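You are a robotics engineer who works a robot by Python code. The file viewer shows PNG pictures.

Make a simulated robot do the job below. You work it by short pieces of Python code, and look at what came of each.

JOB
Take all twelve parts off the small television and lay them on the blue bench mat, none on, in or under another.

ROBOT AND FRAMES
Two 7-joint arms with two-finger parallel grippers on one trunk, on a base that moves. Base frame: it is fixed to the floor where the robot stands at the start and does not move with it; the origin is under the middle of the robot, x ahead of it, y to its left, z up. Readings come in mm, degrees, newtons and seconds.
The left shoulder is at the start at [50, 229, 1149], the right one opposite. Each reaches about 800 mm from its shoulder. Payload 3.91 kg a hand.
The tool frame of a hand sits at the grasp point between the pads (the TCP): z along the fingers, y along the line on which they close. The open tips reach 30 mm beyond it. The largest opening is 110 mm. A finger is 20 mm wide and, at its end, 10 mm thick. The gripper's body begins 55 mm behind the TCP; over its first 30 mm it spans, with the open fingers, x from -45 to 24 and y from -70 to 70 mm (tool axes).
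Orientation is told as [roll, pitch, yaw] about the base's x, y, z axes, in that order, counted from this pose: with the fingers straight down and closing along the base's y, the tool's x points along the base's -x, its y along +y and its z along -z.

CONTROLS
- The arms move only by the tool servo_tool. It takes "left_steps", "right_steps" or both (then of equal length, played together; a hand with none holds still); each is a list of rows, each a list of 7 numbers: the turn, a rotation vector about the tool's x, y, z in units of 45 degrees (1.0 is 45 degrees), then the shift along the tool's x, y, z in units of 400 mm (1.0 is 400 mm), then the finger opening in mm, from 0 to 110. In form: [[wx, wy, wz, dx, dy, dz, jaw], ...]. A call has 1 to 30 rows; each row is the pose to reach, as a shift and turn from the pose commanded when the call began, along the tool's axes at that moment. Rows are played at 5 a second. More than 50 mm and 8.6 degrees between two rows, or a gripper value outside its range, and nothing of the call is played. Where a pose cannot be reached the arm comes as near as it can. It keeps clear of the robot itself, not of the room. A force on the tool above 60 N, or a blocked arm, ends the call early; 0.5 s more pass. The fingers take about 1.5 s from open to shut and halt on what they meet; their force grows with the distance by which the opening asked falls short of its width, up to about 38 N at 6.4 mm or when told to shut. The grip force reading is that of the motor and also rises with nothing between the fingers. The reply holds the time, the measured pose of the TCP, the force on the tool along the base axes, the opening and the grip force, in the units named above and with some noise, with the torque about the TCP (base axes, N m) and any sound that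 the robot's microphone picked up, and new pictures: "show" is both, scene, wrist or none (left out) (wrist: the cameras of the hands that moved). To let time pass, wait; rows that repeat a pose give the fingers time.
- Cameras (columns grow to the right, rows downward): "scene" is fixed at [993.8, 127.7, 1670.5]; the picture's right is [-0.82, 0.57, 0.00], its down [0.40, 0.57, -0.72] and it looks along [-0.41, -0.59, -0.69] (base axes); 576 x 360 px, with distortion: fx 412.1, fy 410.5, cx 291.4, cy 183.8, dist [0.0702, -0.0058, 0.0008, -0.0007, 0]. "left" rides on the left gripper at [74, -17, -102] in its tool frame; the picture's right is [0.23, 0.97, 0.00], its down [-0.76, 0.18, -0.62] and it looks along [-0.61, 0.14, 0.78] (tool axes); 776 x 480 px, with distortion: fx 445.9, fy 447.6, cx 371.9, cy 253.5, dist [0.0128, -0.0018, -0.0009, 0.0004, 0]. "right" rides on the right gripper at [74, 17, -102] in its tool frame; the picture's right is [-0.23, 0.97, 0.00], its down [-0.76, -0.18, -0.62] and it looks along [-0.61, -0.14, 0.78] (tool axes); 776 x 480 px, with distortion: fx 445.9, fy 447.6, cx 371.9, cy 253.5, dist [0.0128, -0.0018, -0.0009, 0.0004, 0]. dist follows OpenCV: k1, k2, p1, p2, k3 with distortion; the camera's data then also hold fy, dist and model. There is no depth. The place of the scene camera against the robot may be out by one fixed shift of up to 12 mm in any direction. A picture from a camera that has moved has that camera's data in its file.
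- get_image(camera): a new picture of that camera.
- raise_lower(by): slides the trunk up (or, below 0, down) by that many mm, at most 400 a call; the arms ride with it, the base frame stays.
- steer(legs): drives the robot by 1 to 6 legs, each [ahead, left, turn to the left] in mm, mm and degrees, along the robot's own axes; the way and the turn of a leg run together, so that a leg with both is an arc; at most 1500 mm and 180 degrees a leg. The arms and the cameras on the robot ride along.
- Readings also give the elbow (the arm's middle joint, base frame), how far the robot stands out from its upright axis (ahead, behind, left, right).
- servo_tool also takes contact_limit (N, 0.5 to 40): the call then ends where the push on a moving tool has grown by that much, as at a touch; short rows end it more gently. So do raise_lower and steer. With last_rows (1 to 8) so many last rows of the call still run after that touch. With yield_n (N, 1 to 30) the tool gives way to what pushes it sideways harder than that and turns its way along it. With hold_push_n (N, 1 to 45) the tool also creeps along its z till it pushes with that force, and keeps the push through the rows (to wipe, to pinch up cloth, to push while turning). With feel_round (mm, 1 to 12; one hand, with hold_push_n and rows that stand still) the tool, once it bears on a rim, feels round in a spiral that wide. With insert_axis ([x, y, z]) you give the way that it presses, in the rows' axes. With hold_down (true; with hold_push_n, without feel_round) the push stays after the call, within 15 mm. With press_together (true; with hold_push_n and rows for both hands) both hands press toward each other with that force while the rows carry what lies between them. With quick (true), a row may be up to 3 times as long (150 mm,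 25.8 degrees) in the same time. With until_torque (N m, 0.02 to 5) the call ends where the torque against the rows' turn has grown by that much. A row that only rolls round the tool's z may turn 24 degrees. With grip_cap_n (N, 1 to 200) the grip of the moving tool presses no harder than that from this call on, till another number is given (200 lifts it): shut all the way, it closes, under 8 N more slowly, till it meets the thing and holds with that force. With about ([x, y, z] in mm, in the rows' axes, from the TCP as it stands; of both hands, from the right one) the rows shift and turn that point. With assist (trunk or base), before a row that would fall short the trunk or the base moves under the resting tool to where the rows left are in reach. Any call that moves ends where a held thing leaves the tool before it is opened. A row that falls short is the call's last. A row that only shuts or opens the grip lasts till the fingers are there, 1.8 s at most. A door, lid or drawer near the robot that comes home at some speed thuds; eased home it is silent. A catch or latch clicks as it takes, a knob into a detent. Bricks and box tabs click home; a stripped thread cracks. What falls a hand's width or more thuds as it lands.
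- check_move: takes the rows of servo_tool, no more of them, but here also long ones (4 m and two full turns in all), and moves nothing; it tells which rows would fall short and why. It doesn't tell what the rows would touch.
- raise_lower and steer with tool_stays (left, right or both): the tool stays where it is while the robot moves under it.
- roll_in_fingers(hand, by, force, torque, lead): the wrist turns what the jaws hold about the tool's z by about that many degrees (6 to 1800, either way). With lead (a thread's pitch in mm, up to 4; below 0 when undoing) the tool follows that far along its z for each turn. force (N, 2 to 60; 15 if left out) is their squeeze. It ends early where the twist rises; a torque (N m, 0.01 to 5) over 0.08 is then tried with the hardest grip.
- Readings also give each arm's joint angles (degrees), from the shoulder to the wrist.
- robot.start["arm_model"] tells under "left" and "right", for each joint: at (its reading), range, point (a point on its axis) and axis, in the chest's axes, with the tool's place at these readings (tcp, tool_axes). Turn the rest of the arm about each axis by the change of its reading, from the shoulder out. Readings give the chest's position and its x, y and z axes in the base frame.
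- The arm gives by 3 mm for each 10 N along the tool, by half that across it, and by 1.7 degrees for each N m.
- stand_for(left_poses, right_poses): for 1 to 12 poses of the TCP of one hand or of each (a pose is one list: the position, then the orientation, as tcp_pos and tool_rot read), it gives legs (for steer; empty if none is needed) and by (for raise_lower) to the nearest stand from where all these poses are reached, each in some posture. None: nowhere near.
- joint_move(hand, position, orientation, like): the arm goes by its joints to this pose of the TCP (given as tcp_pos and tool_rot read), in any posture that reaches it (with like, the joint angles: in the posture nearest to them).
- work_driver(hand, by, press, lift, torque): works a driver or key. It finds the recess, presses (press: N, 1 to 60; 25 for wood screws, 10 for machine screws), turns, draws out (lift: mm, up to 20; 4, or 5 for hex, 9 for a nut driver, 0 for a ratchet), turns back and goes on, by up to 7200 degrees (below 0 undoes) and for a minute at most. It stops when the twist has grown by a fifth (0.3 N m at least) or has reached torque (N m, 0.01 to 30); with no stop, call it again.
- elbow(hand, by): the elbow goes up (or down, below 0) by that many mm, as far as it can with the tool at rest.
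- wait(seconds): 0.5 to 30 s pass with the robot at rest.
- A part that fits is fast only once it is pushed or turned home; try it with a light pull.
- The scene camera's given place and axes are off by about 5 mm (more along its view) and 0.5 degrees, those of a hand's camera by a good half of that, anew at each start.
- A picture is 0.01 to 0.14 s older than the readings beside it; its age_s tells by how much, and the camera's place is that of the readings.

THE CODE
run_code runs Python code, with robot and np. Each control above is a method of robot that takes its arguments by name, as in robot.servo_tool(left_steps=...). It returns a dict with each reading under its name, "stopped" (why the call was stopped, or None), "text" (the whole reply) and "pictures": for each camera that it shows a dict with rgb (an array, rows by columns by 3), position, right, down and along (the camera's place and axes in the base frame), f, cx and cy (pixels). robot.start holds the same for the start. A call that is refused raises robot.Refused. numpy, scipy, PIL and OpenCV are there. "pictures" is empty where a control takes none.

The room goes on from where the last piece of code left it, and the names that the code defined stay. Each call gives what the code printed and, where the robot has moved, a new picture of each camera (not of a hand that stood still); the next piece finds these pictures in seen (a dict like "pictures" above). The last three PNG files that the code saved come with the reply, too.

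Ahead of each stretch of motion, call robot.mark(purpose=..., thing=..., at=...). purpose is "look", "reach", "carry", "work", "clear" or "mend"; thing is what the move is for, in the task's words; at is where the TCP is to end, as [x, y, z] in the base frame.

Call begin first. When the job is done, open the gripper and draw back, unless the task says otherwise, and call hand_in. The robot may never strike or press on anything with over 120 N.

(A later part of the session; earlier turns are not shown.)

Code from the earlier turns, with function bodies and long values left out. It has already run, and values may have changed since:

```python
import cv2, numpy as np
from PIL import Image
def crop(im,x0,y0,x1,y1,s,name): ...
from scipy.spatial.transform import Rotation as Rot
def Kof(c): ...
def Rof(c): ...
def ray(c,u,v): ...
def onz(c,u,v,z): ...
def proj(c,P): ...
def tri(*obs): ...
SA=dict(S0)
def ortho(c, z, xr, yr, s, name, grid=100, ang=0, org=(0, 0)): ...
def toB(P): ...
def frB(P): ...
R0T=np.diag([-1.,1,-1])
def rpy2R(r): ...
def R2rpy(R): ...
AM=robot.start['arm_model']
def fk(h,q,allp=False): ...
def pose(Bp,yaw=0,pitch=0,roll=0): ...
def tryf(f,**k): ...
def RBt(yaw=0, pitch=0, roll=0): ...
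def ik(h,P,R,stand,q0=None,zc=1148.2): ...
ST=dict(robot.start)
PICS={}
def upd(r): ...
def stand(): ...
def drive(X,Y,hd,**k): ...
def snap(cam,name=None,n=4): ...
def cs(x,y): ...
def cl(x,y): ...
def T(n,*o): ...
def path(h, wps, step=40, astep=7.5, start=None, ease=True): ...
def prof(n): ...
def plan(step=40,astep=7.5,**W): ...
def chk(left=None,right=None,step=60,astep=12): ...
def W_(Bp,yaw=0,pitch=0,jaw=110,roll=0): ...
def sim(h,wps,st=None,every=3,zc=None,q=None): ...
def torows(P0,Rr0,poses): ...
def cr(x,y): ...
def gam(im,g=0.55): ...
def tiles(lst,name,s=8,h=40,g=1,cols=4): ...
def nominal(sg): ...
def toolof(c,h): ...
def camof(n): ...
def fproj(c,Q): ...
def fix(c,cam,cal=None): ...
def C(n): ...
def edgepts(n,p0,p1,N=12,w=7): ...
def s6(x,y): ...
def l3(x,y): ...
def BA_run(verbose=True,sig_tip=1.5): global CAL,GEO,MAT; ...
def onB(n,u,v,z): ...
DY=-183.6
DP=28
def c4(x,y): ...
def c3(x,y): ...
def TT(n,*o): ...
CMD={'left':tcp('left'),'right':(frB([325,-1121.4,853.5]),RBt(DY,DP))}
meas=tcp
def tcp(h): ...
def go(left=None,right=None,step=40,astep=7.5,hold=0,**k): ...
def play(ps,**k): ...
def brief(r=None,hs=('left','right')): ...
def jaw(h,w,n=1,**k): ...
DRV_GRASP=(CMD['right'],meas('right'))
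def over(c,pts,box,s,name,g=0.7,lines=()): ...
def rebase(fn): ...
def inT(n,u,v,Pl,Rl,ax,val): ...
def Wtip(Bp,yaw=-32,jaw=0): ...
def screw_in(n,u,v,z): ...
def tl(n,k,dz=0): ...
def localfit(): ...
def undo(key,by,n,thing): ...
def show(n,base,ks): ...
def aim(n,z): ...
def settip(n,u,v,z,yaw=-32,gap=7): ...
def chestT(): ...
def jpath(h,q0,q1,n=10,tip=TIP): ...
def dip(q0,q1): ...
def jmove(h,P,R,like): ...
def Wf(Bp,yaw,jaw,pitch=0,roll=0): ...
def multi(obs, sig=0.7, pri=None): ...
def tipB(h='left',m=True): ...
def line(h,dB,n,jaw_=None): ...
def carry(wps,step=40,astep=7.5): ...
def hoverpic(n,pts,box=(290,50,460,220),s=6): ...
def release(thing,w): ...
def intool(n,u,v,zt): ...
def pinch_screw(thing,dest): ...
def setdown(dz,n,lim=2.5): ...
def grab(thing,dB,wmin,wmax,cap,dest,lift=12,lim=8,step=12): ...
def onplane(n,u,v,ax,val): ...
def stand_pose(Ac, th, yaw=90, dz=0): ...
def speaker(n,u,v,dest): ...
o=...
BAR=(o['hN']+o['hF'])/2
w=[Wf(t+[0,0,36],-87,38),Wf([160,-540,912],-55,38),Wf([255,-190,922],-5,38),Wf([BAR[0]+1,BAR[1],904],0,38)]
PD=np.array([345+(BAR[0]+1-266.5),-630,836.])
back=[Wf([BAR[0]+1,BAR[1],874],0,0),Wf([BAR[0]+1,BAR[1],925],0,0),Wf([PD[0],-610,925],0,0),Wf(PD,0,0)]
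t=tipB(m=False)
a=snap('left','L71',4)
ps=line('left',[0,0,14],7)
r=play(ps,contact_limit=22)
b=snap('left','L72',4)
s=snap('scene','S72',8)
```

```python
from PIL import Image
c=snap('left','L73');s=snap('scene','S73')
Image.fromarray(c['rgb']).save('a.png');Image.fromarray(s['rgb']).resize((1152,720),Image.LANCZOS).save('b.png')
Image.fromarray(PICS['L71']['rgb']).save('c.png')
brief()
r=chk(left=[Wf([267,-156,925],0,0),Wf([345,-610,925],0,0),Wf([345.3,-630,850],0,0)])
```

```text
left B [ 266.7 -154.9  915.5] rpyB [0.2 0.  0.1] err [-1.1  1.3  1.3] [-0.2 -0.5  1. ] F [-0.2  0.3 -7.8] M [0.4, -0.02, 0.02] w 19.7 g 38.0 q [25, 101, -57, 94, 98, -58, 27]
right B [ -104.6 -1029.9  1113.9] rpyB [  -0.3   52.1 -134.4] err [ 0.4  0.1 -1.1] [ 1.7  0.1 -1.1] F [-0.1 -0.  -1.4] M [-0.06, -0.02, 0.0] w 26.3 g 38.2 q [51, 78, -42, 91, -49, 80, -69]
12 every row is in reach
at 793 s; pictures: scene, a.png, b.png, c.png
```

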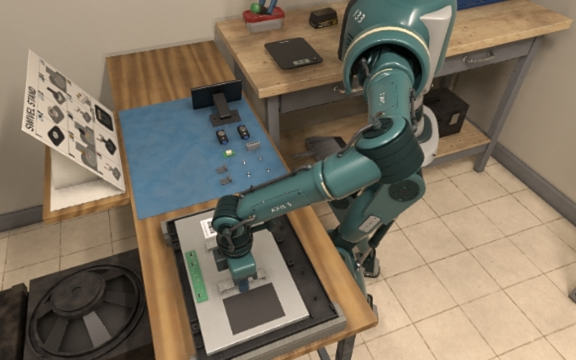

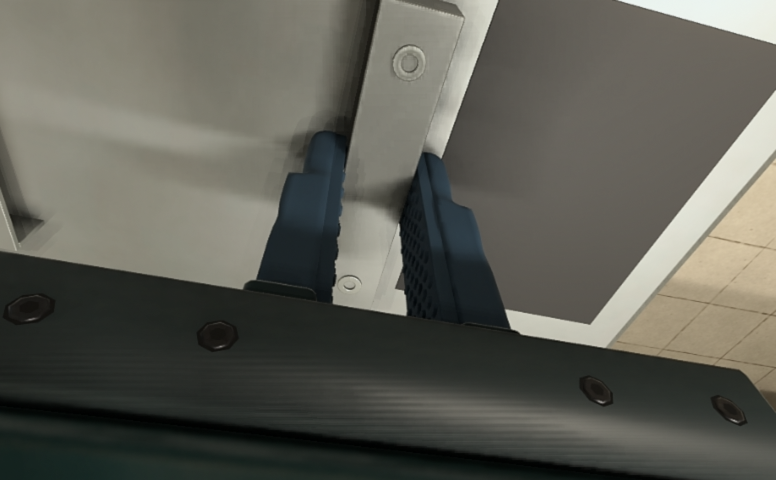

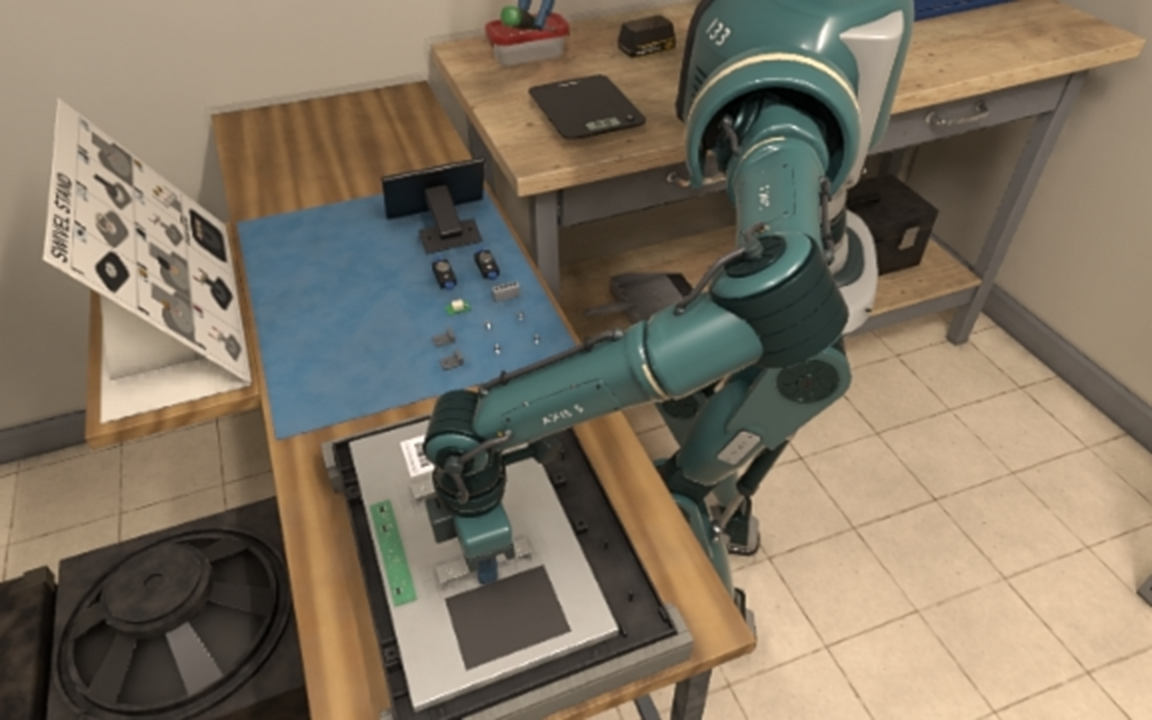

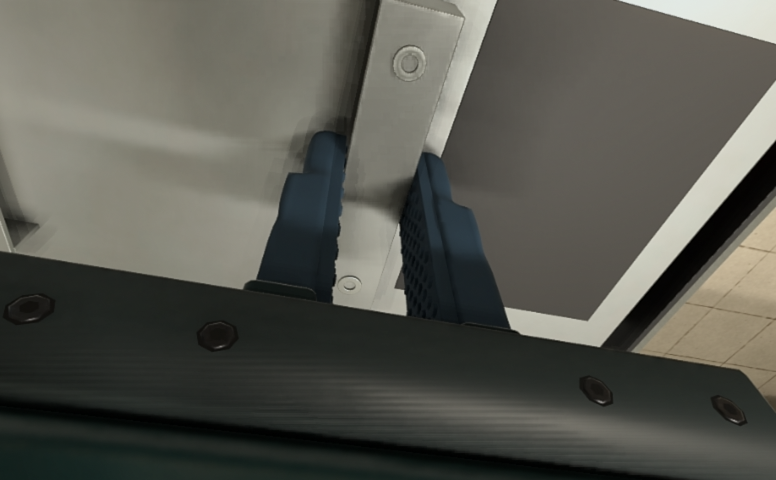

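```python
robot.mark(purpose='carry',thing='panel',at=frB([345.3,-630,863]).tolist())
P0=toB(CMD['left'][0]);print(P0)
r=play(line('left',[0,0,42],4))
c=snap('left','L74');Image.fromarray(c['rgb']).save('a.png')
s=snap('scene','S74');Image.fromarray(s['rgb']).resize((1152,720),Image.LANCZOS).save('b.png')
print(tipB())
```

```text
[ 267.8 -156.2  914.3]
left B [ 266.5 -154.9  957.1] rpyB [-0.2  0.1  0.1] err [-1.2  1.3  0.8] [-0.1  0.9  1.2] F [ 0.6 -0.2 -7.6] M [0.39, -0.01, 0.0] w 19.7 g 38.0 q [27, 105, -55, 97, 102, -63, 26]
[ 266.5 -155.   927.1]
at 794 s; pictures: scene, left, a.png, b.png
```

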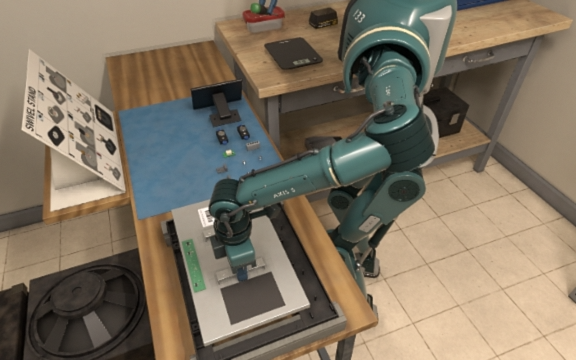

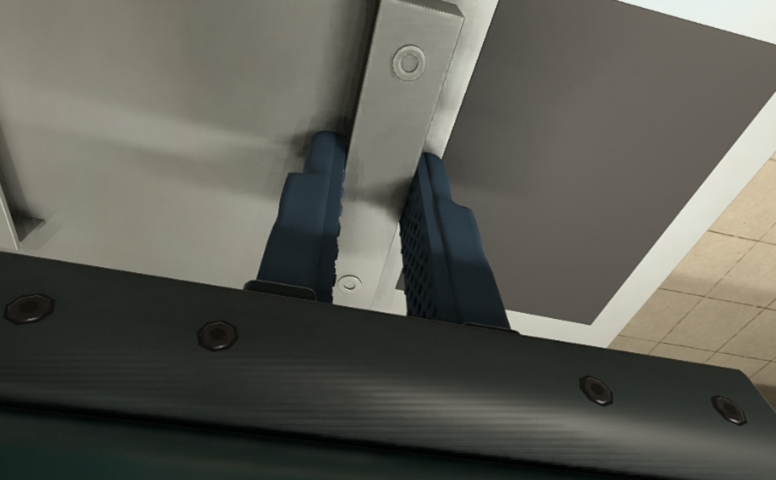

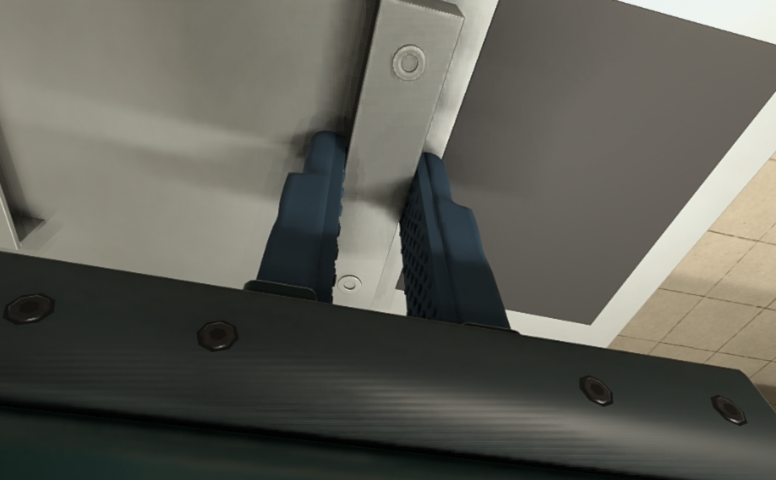

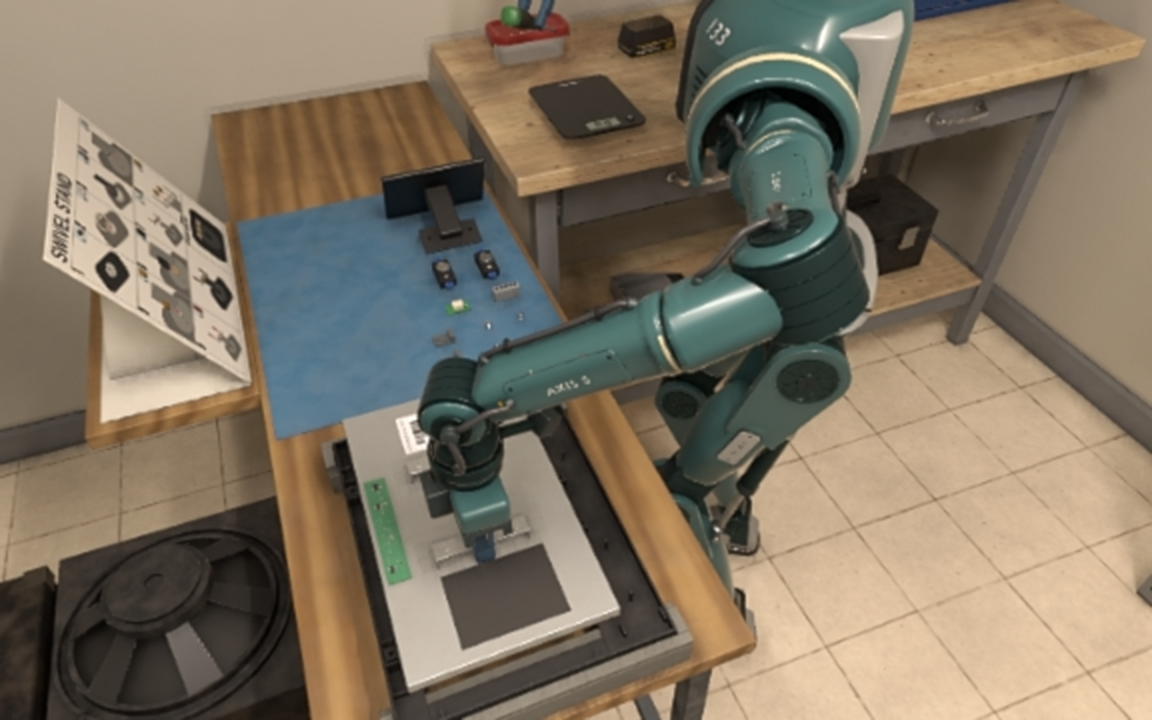

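```python
wps=[Wf([330,-400,927],0,0),Wf([345,-600,920],0,0),Wf([345.3,-630,895],0,0),Wf([345.3,-630,862],0,0)]
r=chk(left=wps)
if 'short' not in r['text']:
    r=carry(wps,step=28)
    c=snap('left','L75');Image.fromarray(c['rgb']).save('a.png')
    s=snap('scene','S75');Image.fromarray(s['rgb']).resize((1152,720),Image.LANCZOS).save('b.png')
    print(tipB())
```

```text
11 every row is in reach
left B [ 344.3 -629.4  892.8] rpyB [-0.4 -0.1  0. ] err [-1.   0.6  0.8] [-0.9 -0.1  0.1] F [-0.5 -0.6 -6.3] M [0.43, -0.04, 0.0] w 19.7 g 38.3 q [63, 18, -53, 46, 53, -90, 52]
[ 344.3 -629.6  862.8]
at 798 s; pictures: scene, left, a.png, b.png
```

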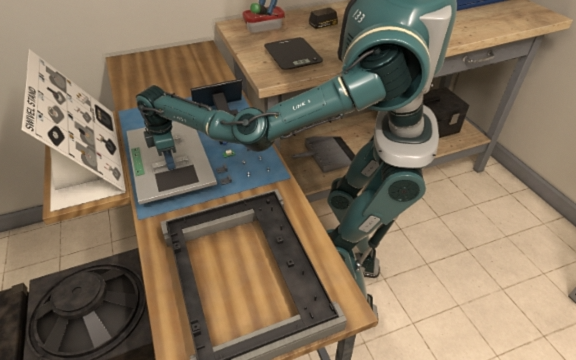

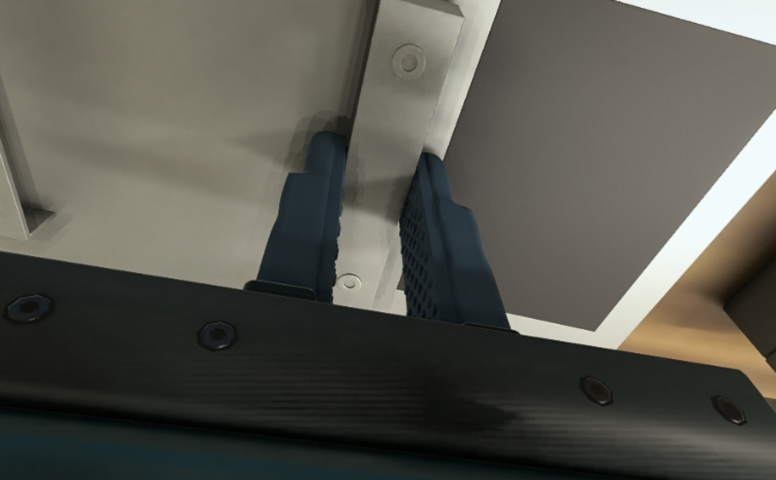

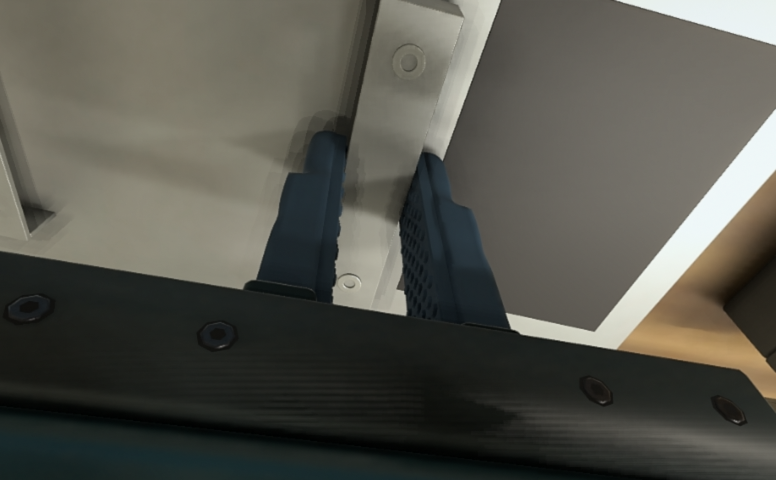

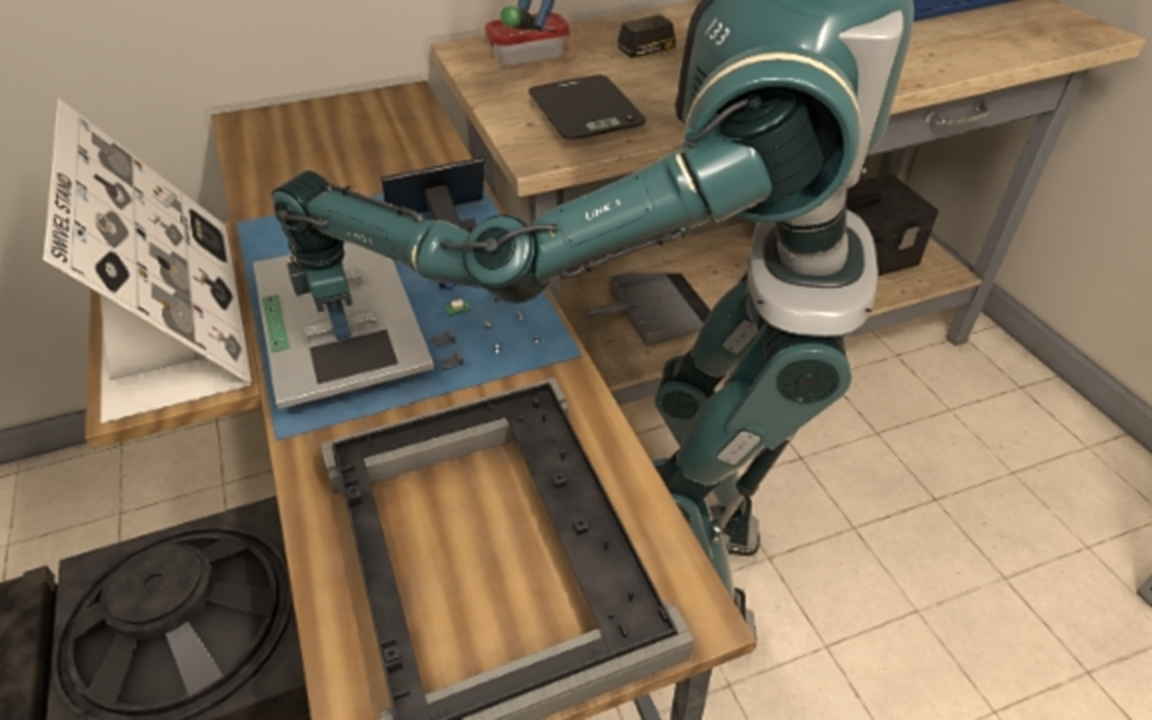

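```python
print({k:v for k,v in ST.items() if 'elbow' in k}, toB(np.array(ST['left_elbow'])) if 'left_elbow' in ST else None)
crop(PICS['S75']['rgb'],105,95,295,225,6,'a.png')
for uv in [(138.3,203),(216.8,184.2),(126.8,131)]:
    print(uv,[onB('S75',*uv,z) for z in (845,855,865)])
```

```text
{'left_elbow': [638.8, -556.8, 1094.5], 'right_elbow': [-106.9, -997.8, 1181.0]} [ 148.1 -401.5 1094.5]
(138.3, 203) [array([ 451.7, -528.3,  845. ]), array([ 450.4, -517.7,  855. ]), array([ 449.2, -507. ,  865. ])]
(216.8, 184.2) [array([ 236.9, -521.3,  845. ]), array([ 238.2, -510.7,  855. ]), array([ 239.5, -500.2,  865. ])]
(126.8, 131) [array([ 446.1, -875.7,  845. ]), array([ 444.9, -860.8,  855. ]), array([ 443.7, -845.9,  865. ])]
at 798 s; pictures: a.png
```

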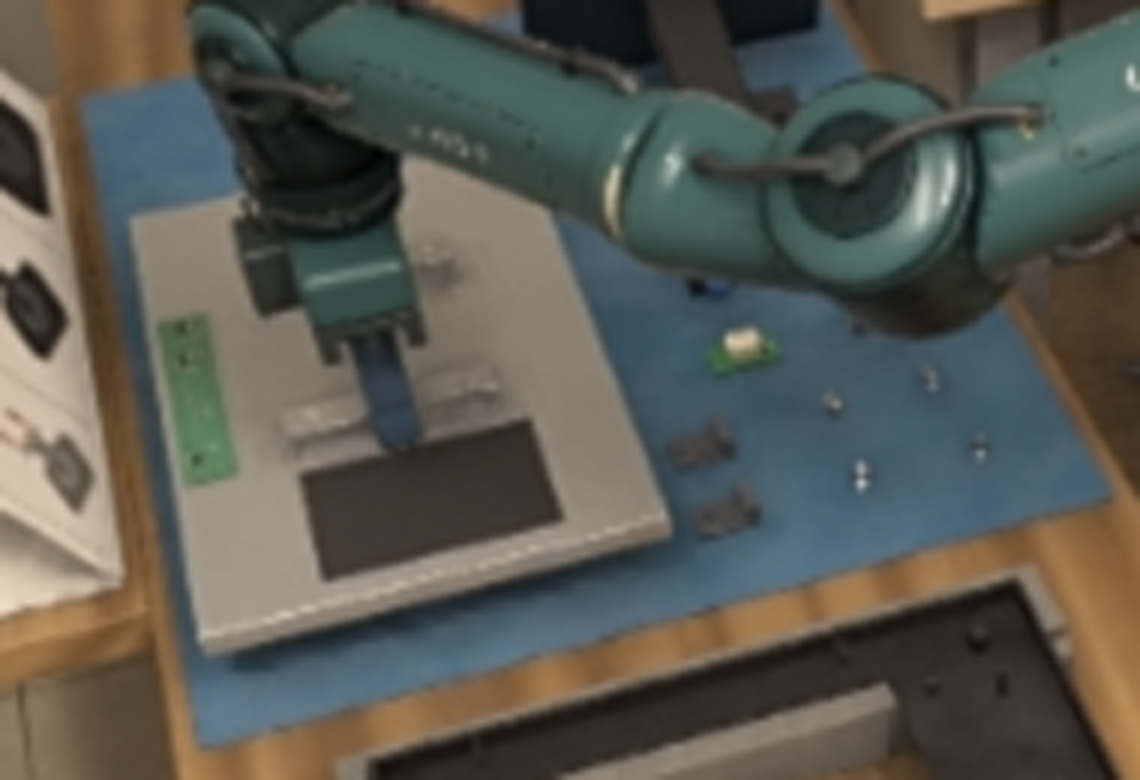

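```python
r=play(line('left',[0,-5,-12],2))
r=setdown(22,8,lim=8)
c=snap('left','L76');Image.fromarray(c['rgb']).save('a.png')
s=snap('scene','S76');crop(PICS['S76']['rgb'],105,95,295,225,6,'b.png')
```

```text
left B [ 342.2 -634.6  882.6] rpyB [-0.5 -0.1 -0.1] err [-3.1  0.4  2.6] [-1.9 -1.2  3.2] F [-0.8 -0.4 -7. ] M [0.35, -0.01, -0.01] w 19.7 g 38.3 q [63, 16, -53, 43, 52, -88, 51]
STOPPED stopped in row 8 (left hand): the force on the tool changed by as much as was asked; the commanded pose now lies on the row's line, as far along as the tool got
  > stopped in row 8 (left hand): the force on the tool changed by as much as was asked; the commanded pose now lies on the row's line, as far along as the tool got
left B [ 342.3 -635.7  865.9] rpyB [-1.2 -0.1 -0.1] err [0. 0. 0.] [ 0.4 -0.5 -1.3] F [-0.6 -0.  -4.8] M [-0.05, -0.12, -0.02] w 19.7 g 37.9 q [62, 15, -53, 41, 52, -86, 50]
tips [ 342.4 -636.3  835.9]
at 802 s; pictures: scene, left, a.png, b.png
```

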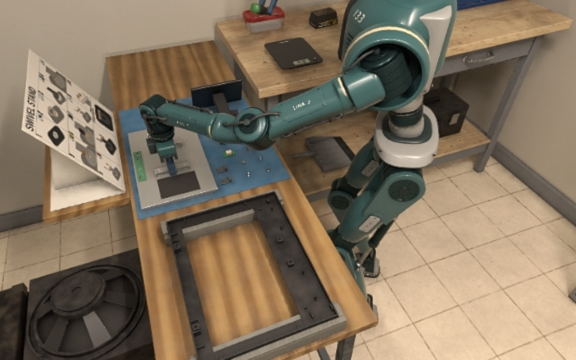

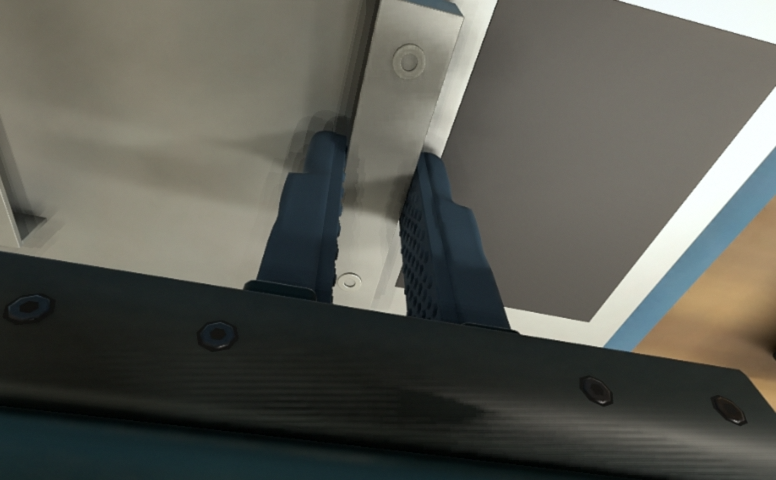

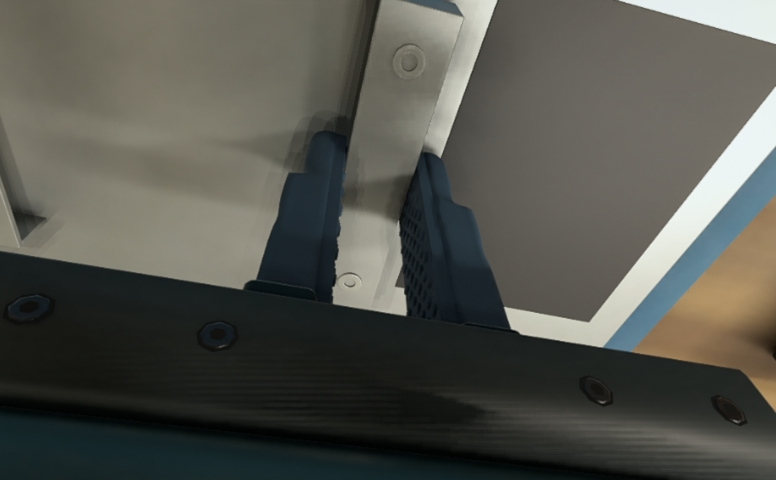

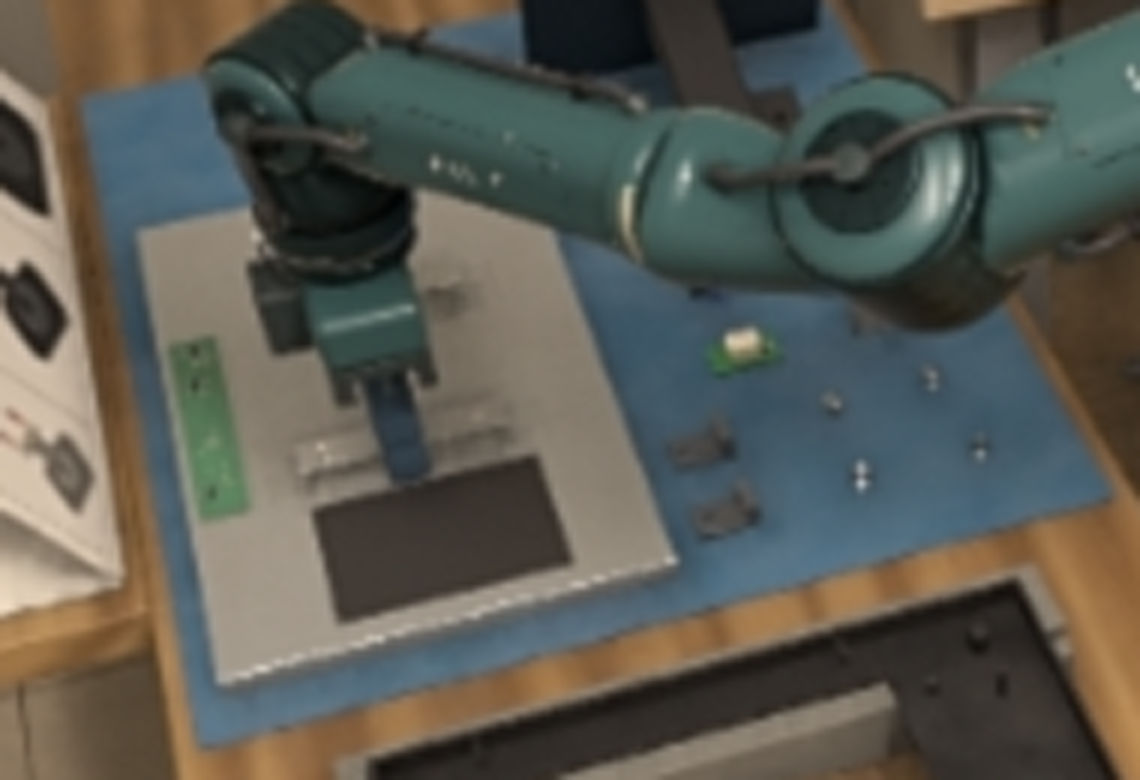

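```python
r=play(line('left',[0,0,-1.5],1))
print(tipB())
wps=[Wf([342,-636,890],0,36),Wf([300,-590,970],0,50),Wf([170,-420,1040],0,70)]
r=chk(left=wps)
```

```text
left B [ 343.2 -634.6  865.3] rpyB [-1.1 -0.2 -0. ] err [0.9 1.1 0.9] [-0.1 -0.6  0.2] F [ 0.4 -0.2 -3.6] M [-0.24, -0.08, 0.06] w 19.7 g 38.2 q [62, 15, -53, 41, 52, -86, 50]
[ 343.3 -635.2  835.3]
8 every row is in reach
at 802 s; pictures: scene
```

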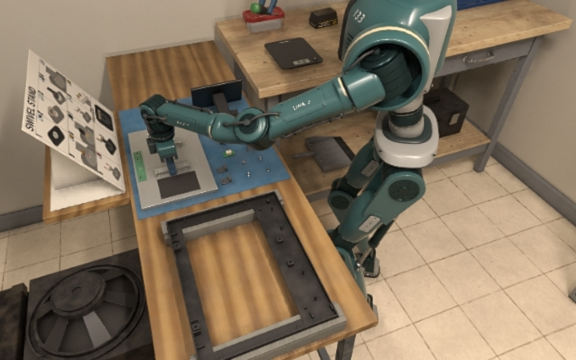

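```python
robot.mark(purpose='clear',thing='panel',at=wps[-1][0].tolist())
r=jaw('left',34)
r=go(left=wps,step=42)
c=snap('left','L77');Image.fromarray(c['rgb']).save('a.png')
s=snap('scene','S77');crop(PICS['S77']['rgb'],100,60,380,360,4,'b.png')
```

```text
left B [ 342.4 -635.3  864.1] rpyB [ 0.  -0.2  0. ] err [ 0.1  0.4 -0.3] [ 1.3 -0.6  0. ] F [0.  0.8 0.1] M [0.01, 0.01, 0.01] w 33.5 g 0.1 q [62, 14, -53, 39, 51, -86, 49]
left B [ 170.2 -424.2 1072.6] rpyB [ 0.9 -0.1 -0.2] err [ 0.2 -4.2  2.6] [ 1.5 -2.8  3.5] F [-0.   0.1  0.8] M [0.04, -0.0, -0.01] w 70.4 g 0.0 q [68, 71, -56, 125, 92, -106, 84]
at 805 s; pictures: scene, left, a.png, b.png
```

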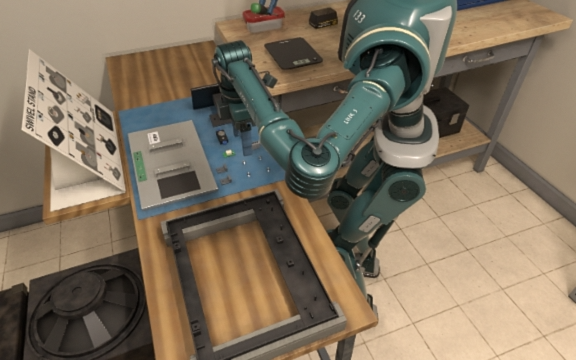

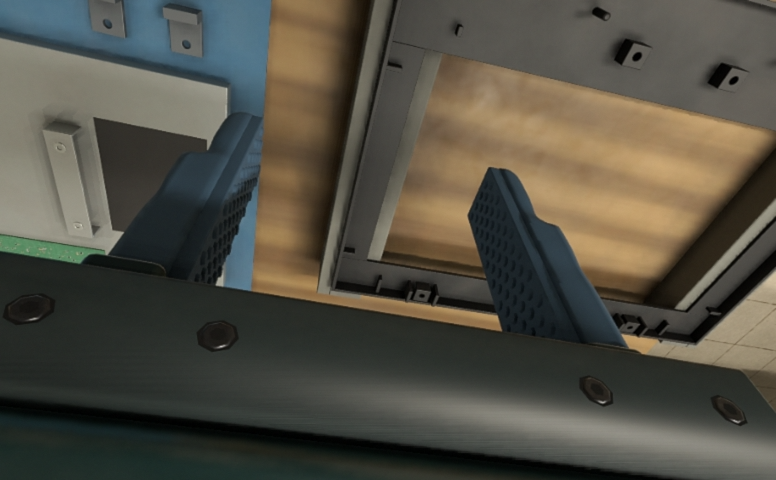

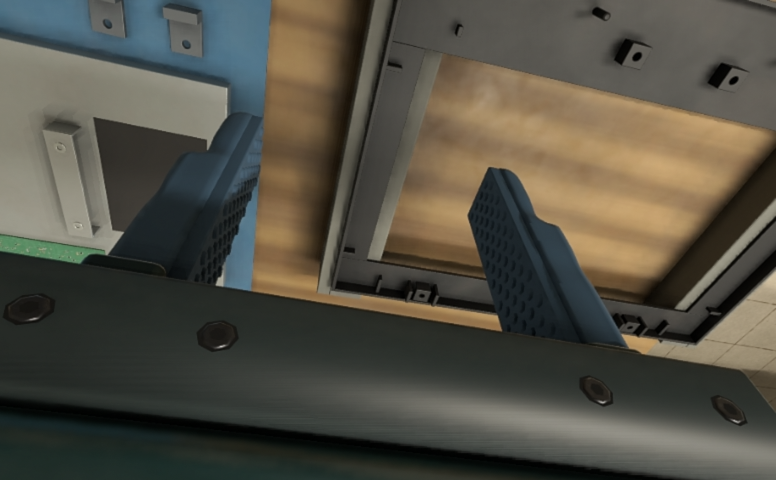

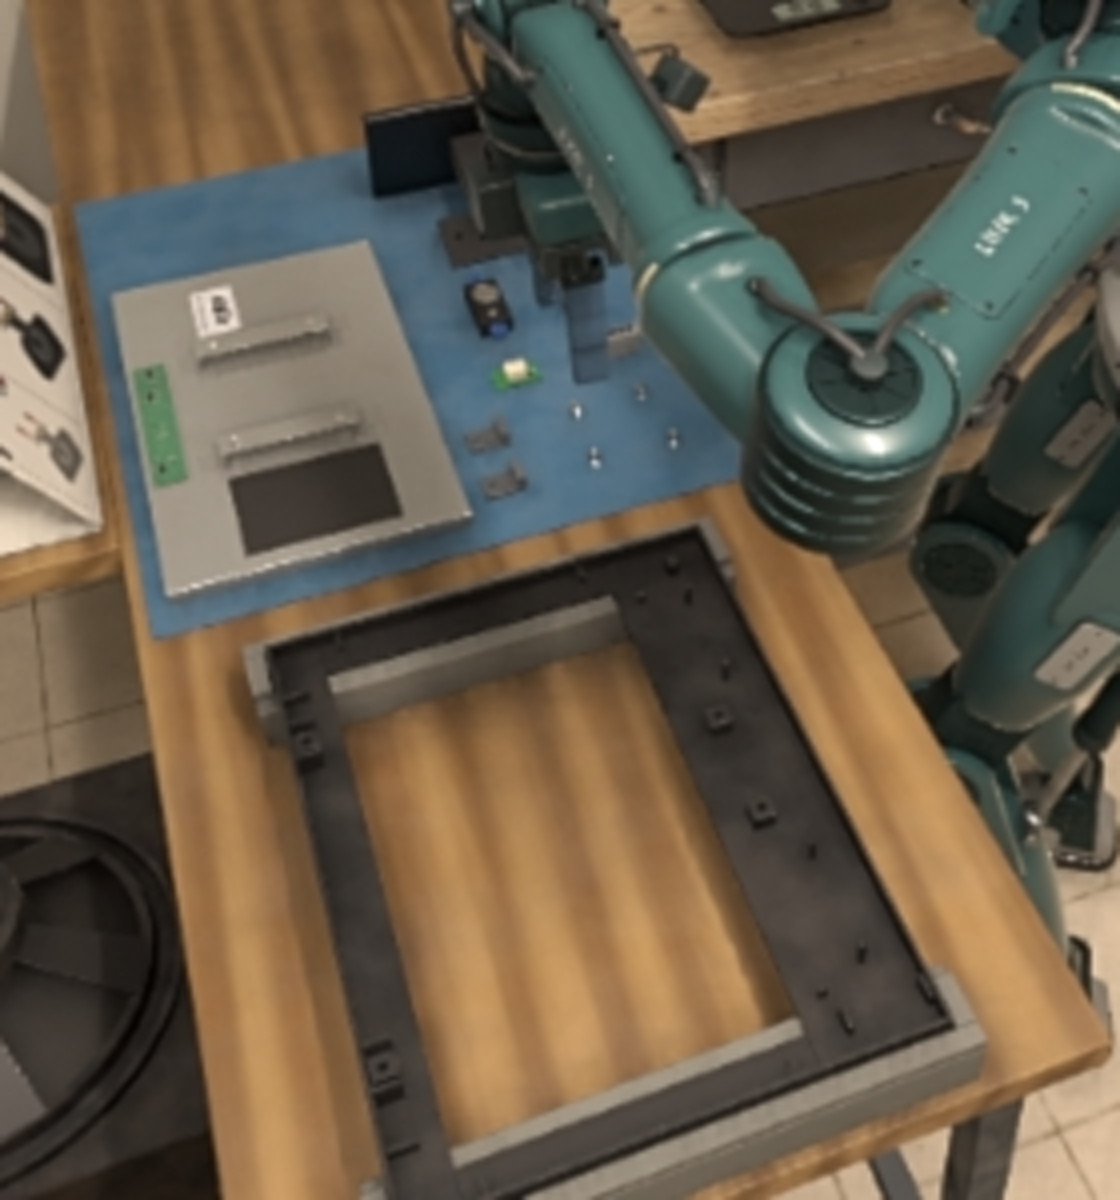

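```python
print(DRV_GRASP, DY, DP)
Pg,Rg=DRV_GRASP[0][:2] if isinstance(DRV_GRASP[0],tuple) else DRV_GRASP
print(toB(Pg))
tipT=Rg.T@(frB([221,-1116,826])-Pg);butT=Rg.T@(frB([425,-1128,836])-Pg);print(tipT,butT)
P,R=meas('right');print('now',toB(P),toB(P+R@tipT),toB(P+R@butT),'elbow',toB(np.array(ST['right_elbow'])),'left elbow',toB(np.array(ST['left_elbow'])))
print(stand());print({k:v for k,v in ST.items() if 'stands' in k or 'trunk' in k or 'chest' in k})
x0,y0,h0=stand()
def ride(p,f):
    x=x0+(-304-x0)*f;y=y0+(-541.5-y0)*f;a=np.radians((13.3-h0)*f);c,s=np.cos(a),np.sin(a);d=np.array(p[:2])-[x0,y0]
    return np.array([x+c*d[0]-s*d[1],y+s*d[0]+c*d[1],p[2]])
for f in (0,.25,.5,.75,1):
    print(f,[ride(p,f).round() for p in (toB(P),toB(P+R@tipT),toB(P+R@butT),toB(np.array(ST['right_elbow'])),tipB('left'),toB(np.array(ST['left_elbow'])))])
print(robot.stand_for(right_poses=[list(Pg)+list(Rot.from_matrix(Rg@R0T.T).as_euler('xyz',degrees=True))])['text'])
c=snap('right','R78');Image.fromarray(c['rgb']).save('a.png')
```

```text
((array([  645.3, -1298.1,   853.5]), array([[ 0.8, -0.3,  0.4],
       [-0.3, -1. , -0.1],
       [ 0.5,  0. , -0.9]])), (array([  646.6, -1297.6,   853.7]), array([[ 0.8, -0.3,  0.4],
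       [-0.3, -1. , -0.1],
       [ 0.5,  0. , -0.9]]))) -183.6 28
[  325.  -1121.4   853.5]
[-104.9    1.1  -24.6] [80.3  0.3 62.5]
now [ -105.1 -1030.4  1114.8] [ -162.9 -1091.2  1047.2] [ -36.1 -959.9 1139.6] elbow [ -474.1 -1003.2  1181.1] left elbow [ 119.7 -141.9 1181.9]
(np.float64(-292.02799423716334), np.float64(-493.8259314594762), -31.900000000000002)
{'trunk travel left (down, up)': [-439.0, 64.0], 'stands out': [494.0, 295.0, 585.0, 586.0], 'chest position': [189.5, -543.9, 1218.5], 'chest axes': [[0.7035, -0.7107, 0.0], [0.7107, 0.7035, 0.0], [0.0, 0.0, 1.0]]}
0 [array([ -105., -1030.,  1115.]), array([ -163., -1091.,  1047.]), array([ -36., -960., 1140.]), array([ -474., -1003.,  1181.]), array([ 170., -424., 1043.]), array([ 120., -142., 1182.])]
0.25 [array([  -7., -995., 1115.]), array([  -51., -1066.,  1047.]), array([  47., -913., 1140.]), array([ -374., -1041.,  1181.]), array([ 145., -346., 1043.]), array([  40.,  -80., 1182.])]
0.5 [array([  81., -941., 1115.]), array([   51., -1020.,  1047.]), array([ 117., -850., 1140.]), array([ -270., -1058.,  1181.]), array([ 102., -275., 1043.]), array([ -53.,  -34., 1182.])]
0.75 [array([ 153., -871., 1115.]), array([ 139., -953., 1047.]), array([ 171., -774., 1140.]), array([ -168., -1054.,  1181.]), array([  44., -214., 1043.]), array([-156.,   -8., 1182.])]
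1 [array([ 208., -787., 1115.]), array([ 211., -871., 1047.]), array([ 207., -688., 1140.]), array([  -71., -1030.,  1181.]), array([ -28., -164., 1043.]), array([-264.,   -1., 1182.])]
legs: [[0.0, -75.0, 0.0], [0.0, 0.0, 60.0]]
by: -200.0
at 805 s; pictures: scene, a.png
```

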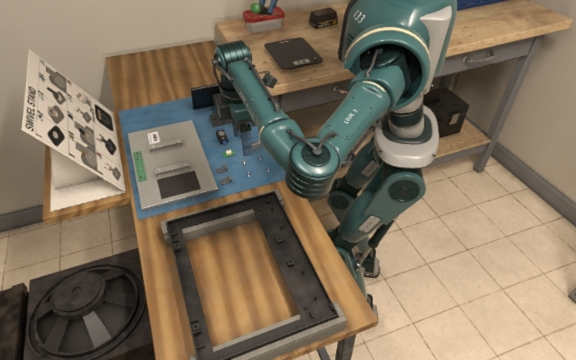

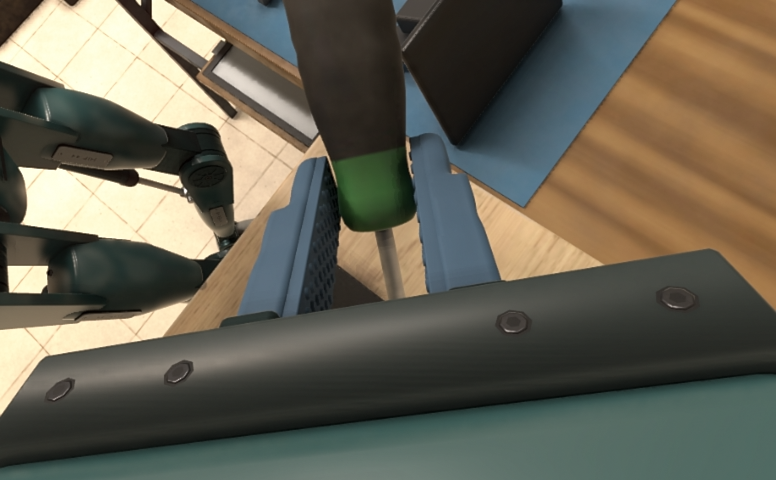

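```python
q0=np.array(ST['right_joint angles'])
for zc in (1218,1183,1148): print(zc,ik('right',Pg,Rg,(-304,-541.5,13.3),q0,zc))
robot.mark(purpose='carry',thing='screwdriver',at=Pg.tolist())
r=rebase(lambda: drive(-304,-541.5,13.3))
print(ST['chest position'],toB(np.array(ST['right_elbow'])))
c=snap('right','R79');Image.fromarray(c['rgb']).save('a.png')
```

```text
1218 (array([ 50.6,  61.1, -61.7,  27. , -77.9,  45.3, -29.1]), 0.0, array([ -11.9, -977.8, 1120.5]))
1183 (array([ 50.8,  66.6, -59.8,  36.4, -83. ,  47.9, -22. ]), 0.0, array([ -27.6, -996.6, 1102.9]))
1148 (array([ 52.1,  70.2, -57.6,  42.3, -87. ,  51.6, -17.7]), 0.0, array([  -37.8, -1007.8,  1082.3]))
stand [-302.1 -541.9   13.3]
left B [ -24.5 -163.1 1072. ] rpyB [ 0.9  0.  44.8] err [ 3.1 -2.9  2.6] [ 2.2 -2.9  3.7] F [-0.4  0.3  0.2] M [-0.01, -0.02, -0.01] w 70.4 g 0.0 q [68, 71, -56, 124, 92, -106, 83]
right B [ 209.  -785.8 1114.7] rpyB [ -0.4  52.2 -89.4] err [ 0.2 -0.3 -0.2] [ 1.6  0.2 -1.2] F [1.  0.5 0.5] M [-0.02, 0.01, 0.02] w 26.2 g 38.2 q [51, 78, -42, 91, -49, 80, -69]
[166.1, -587.5, 1216.1] [  -70.1 -1028.3  1180.8]
at 808 s; pictures: scene, right, left, a.png
```

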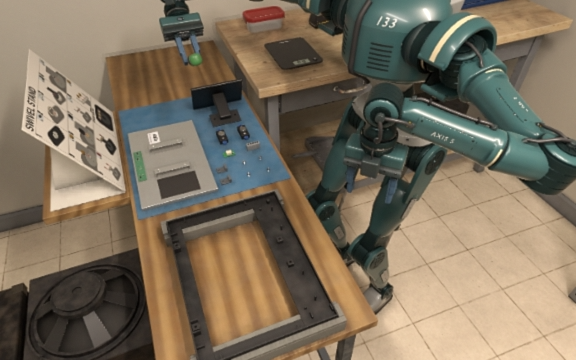

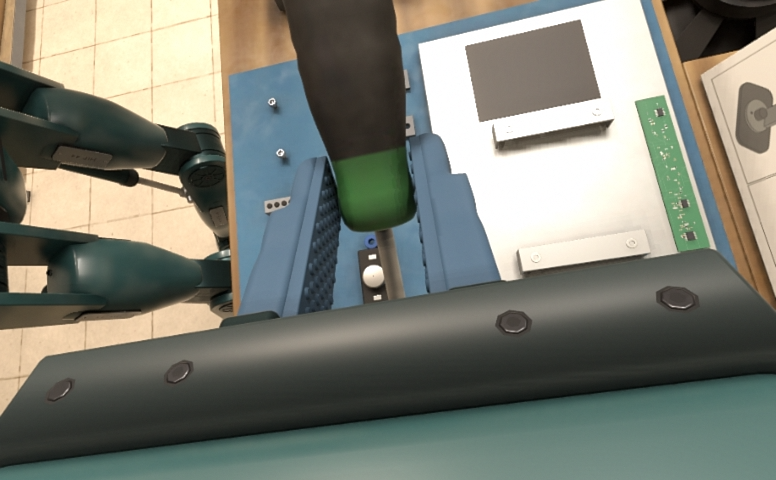

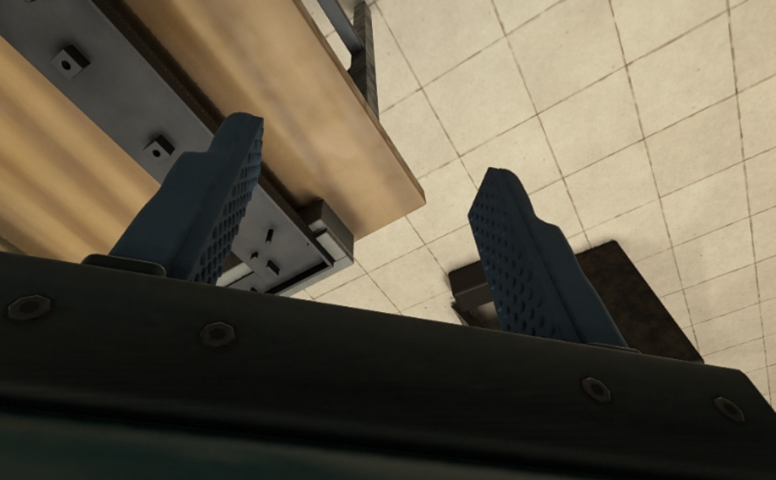

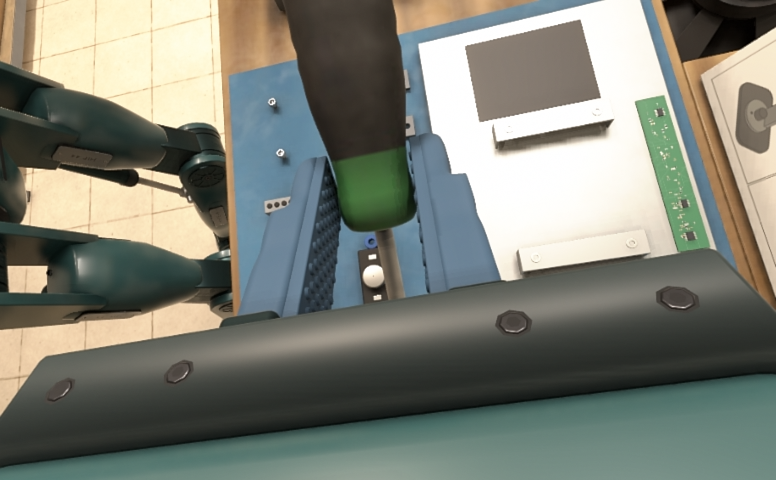

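```python
wps=[W_([255,-950,1065],-135,42,0),W_([303,-1088,975],-172,32,0),W_([325,-1121.4,905],DY,DP,0),W_([325,-1121.4,872],DY,DP,0)]
r=chk(right=wps+[W_([325,-1121.4,848],DY,DP,0)])
sim('right',wps+[W_([325,-1121.4,850],DY,DP,0)],every=2)
for w in wps: print(toB(w[0]+w[1]@tipT),toB(w[0]+w[1]@butT))
print(AM['right']['range'])
s=snap('scene','S79')
Image.fromarray(np.vstack([np.array(Image.fromarray(x[0:160,80:300]).resize((880,640),Image.LANCZOS)) for x in (SA['rgb'] if isinstance(SA,dict) else SA,s['rgb'])])).save('a.png')
```

```text
11 every row is in reach
2 [ 223.4 -837.3 1099.2] [ 47  87 -44  92 -48  70 -65] 0.0 [ -100. -1047.  1208.]
4 [ 237.9 -889.2 1083.5] [ 45  93 -47  91 -49  61 -60] 0.0 [ -121. -1053.  1227.]
6 [ 252.5 -941.  1067.7] [ 42  96 -49  89 -52  54 -53] 0.0 [ -132. -1055.  1239.]
8 [ 270.3 -993.9 1036.4] [ 40  94 -50  83 -60  49 -42] 0.0 [ -125. -1054.  1231.]
10 [  288.7 -1047.   1001.8] [ 39  89 -50  73 -70  48 -29] 0.0 [ -108. -1050.  1209.]
12 [  307.9 -1095.4   959.5] [ 43  80 -51  60 -82  50 -20] 0.0 [  -77. -1035.  1175.]
14 [  325.  -1121.4   889.3] [ 47  67 -53  38 -87  49 -21] 0.0 [ -31. -999. 1132.]
15 [  325.  -1121.4   850. ] [ 47  61 -52  28 -85  47 -28] 0.0 [ -15. -979. 1112.]
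[  189.1 -1017.5  1013.1] [ 327.  -878.5 1072.3]
[  202.2 -1103.3   940.3] [  403.3 -1074.2   964.5]
[  221.  -1116.    877.5] [  425.  -1128.    887.5]
[  221.  -1116.    844.5] [  425.  -1128.    854.5]
[[-66.0, 170.0], [-23.0, 147.0], [-147.0, 147.0], [2.0, 144.0], [-164.0, 164.0], [-115.0, 115.0], [-172.0, 172.0]]
at 808 s; pictures: scene, a.png
```

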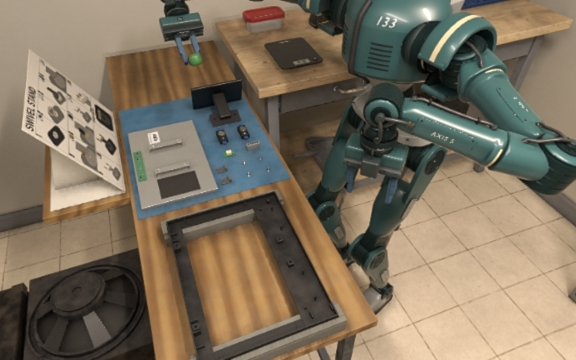

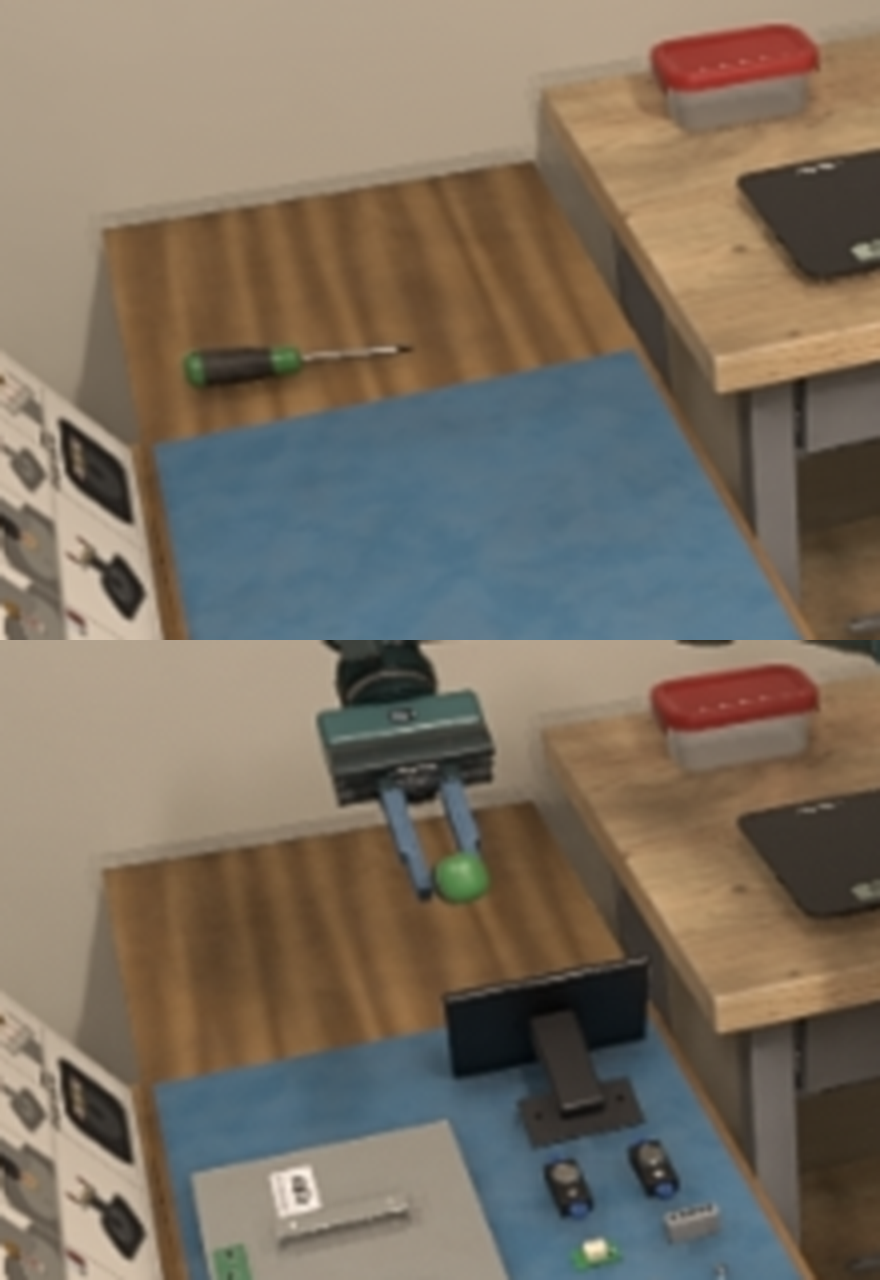

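```python
r=go(right=wps,step=40,astep=7.5)
s=snap('scene','S80');c=snap('right','R80');Image.fromarray(c['rgb']).save('b.png')
Image.fromarray(np.vstack([np.array(Image.fromarray(x[40:140,90:250]).resize((960,600),Image.LANCZOS)) for x in (SA['rgb'] if isinstance(SA,dict) else SA,s['rgb'])])).save('a.png')
print(toB(np.array(ST['right_elbow'])))
```

```text
right B [  327.3 -1121.6   872.3] rpyB [  0.3  28.1 176.6] err [ 2.3 -0.2  0.3] [ 3.1  0.5 -1.1] F [-0.4 -0.8 -1.1] M [-0.0, 0.02, 0.0] w 26.2 g 37.8 q [48, 61, -47, 30, -91, 50, -27]
[ -16.7 -979.2 1117.2]
at 812 s; pictures: scene, right, b.png, a.png
```

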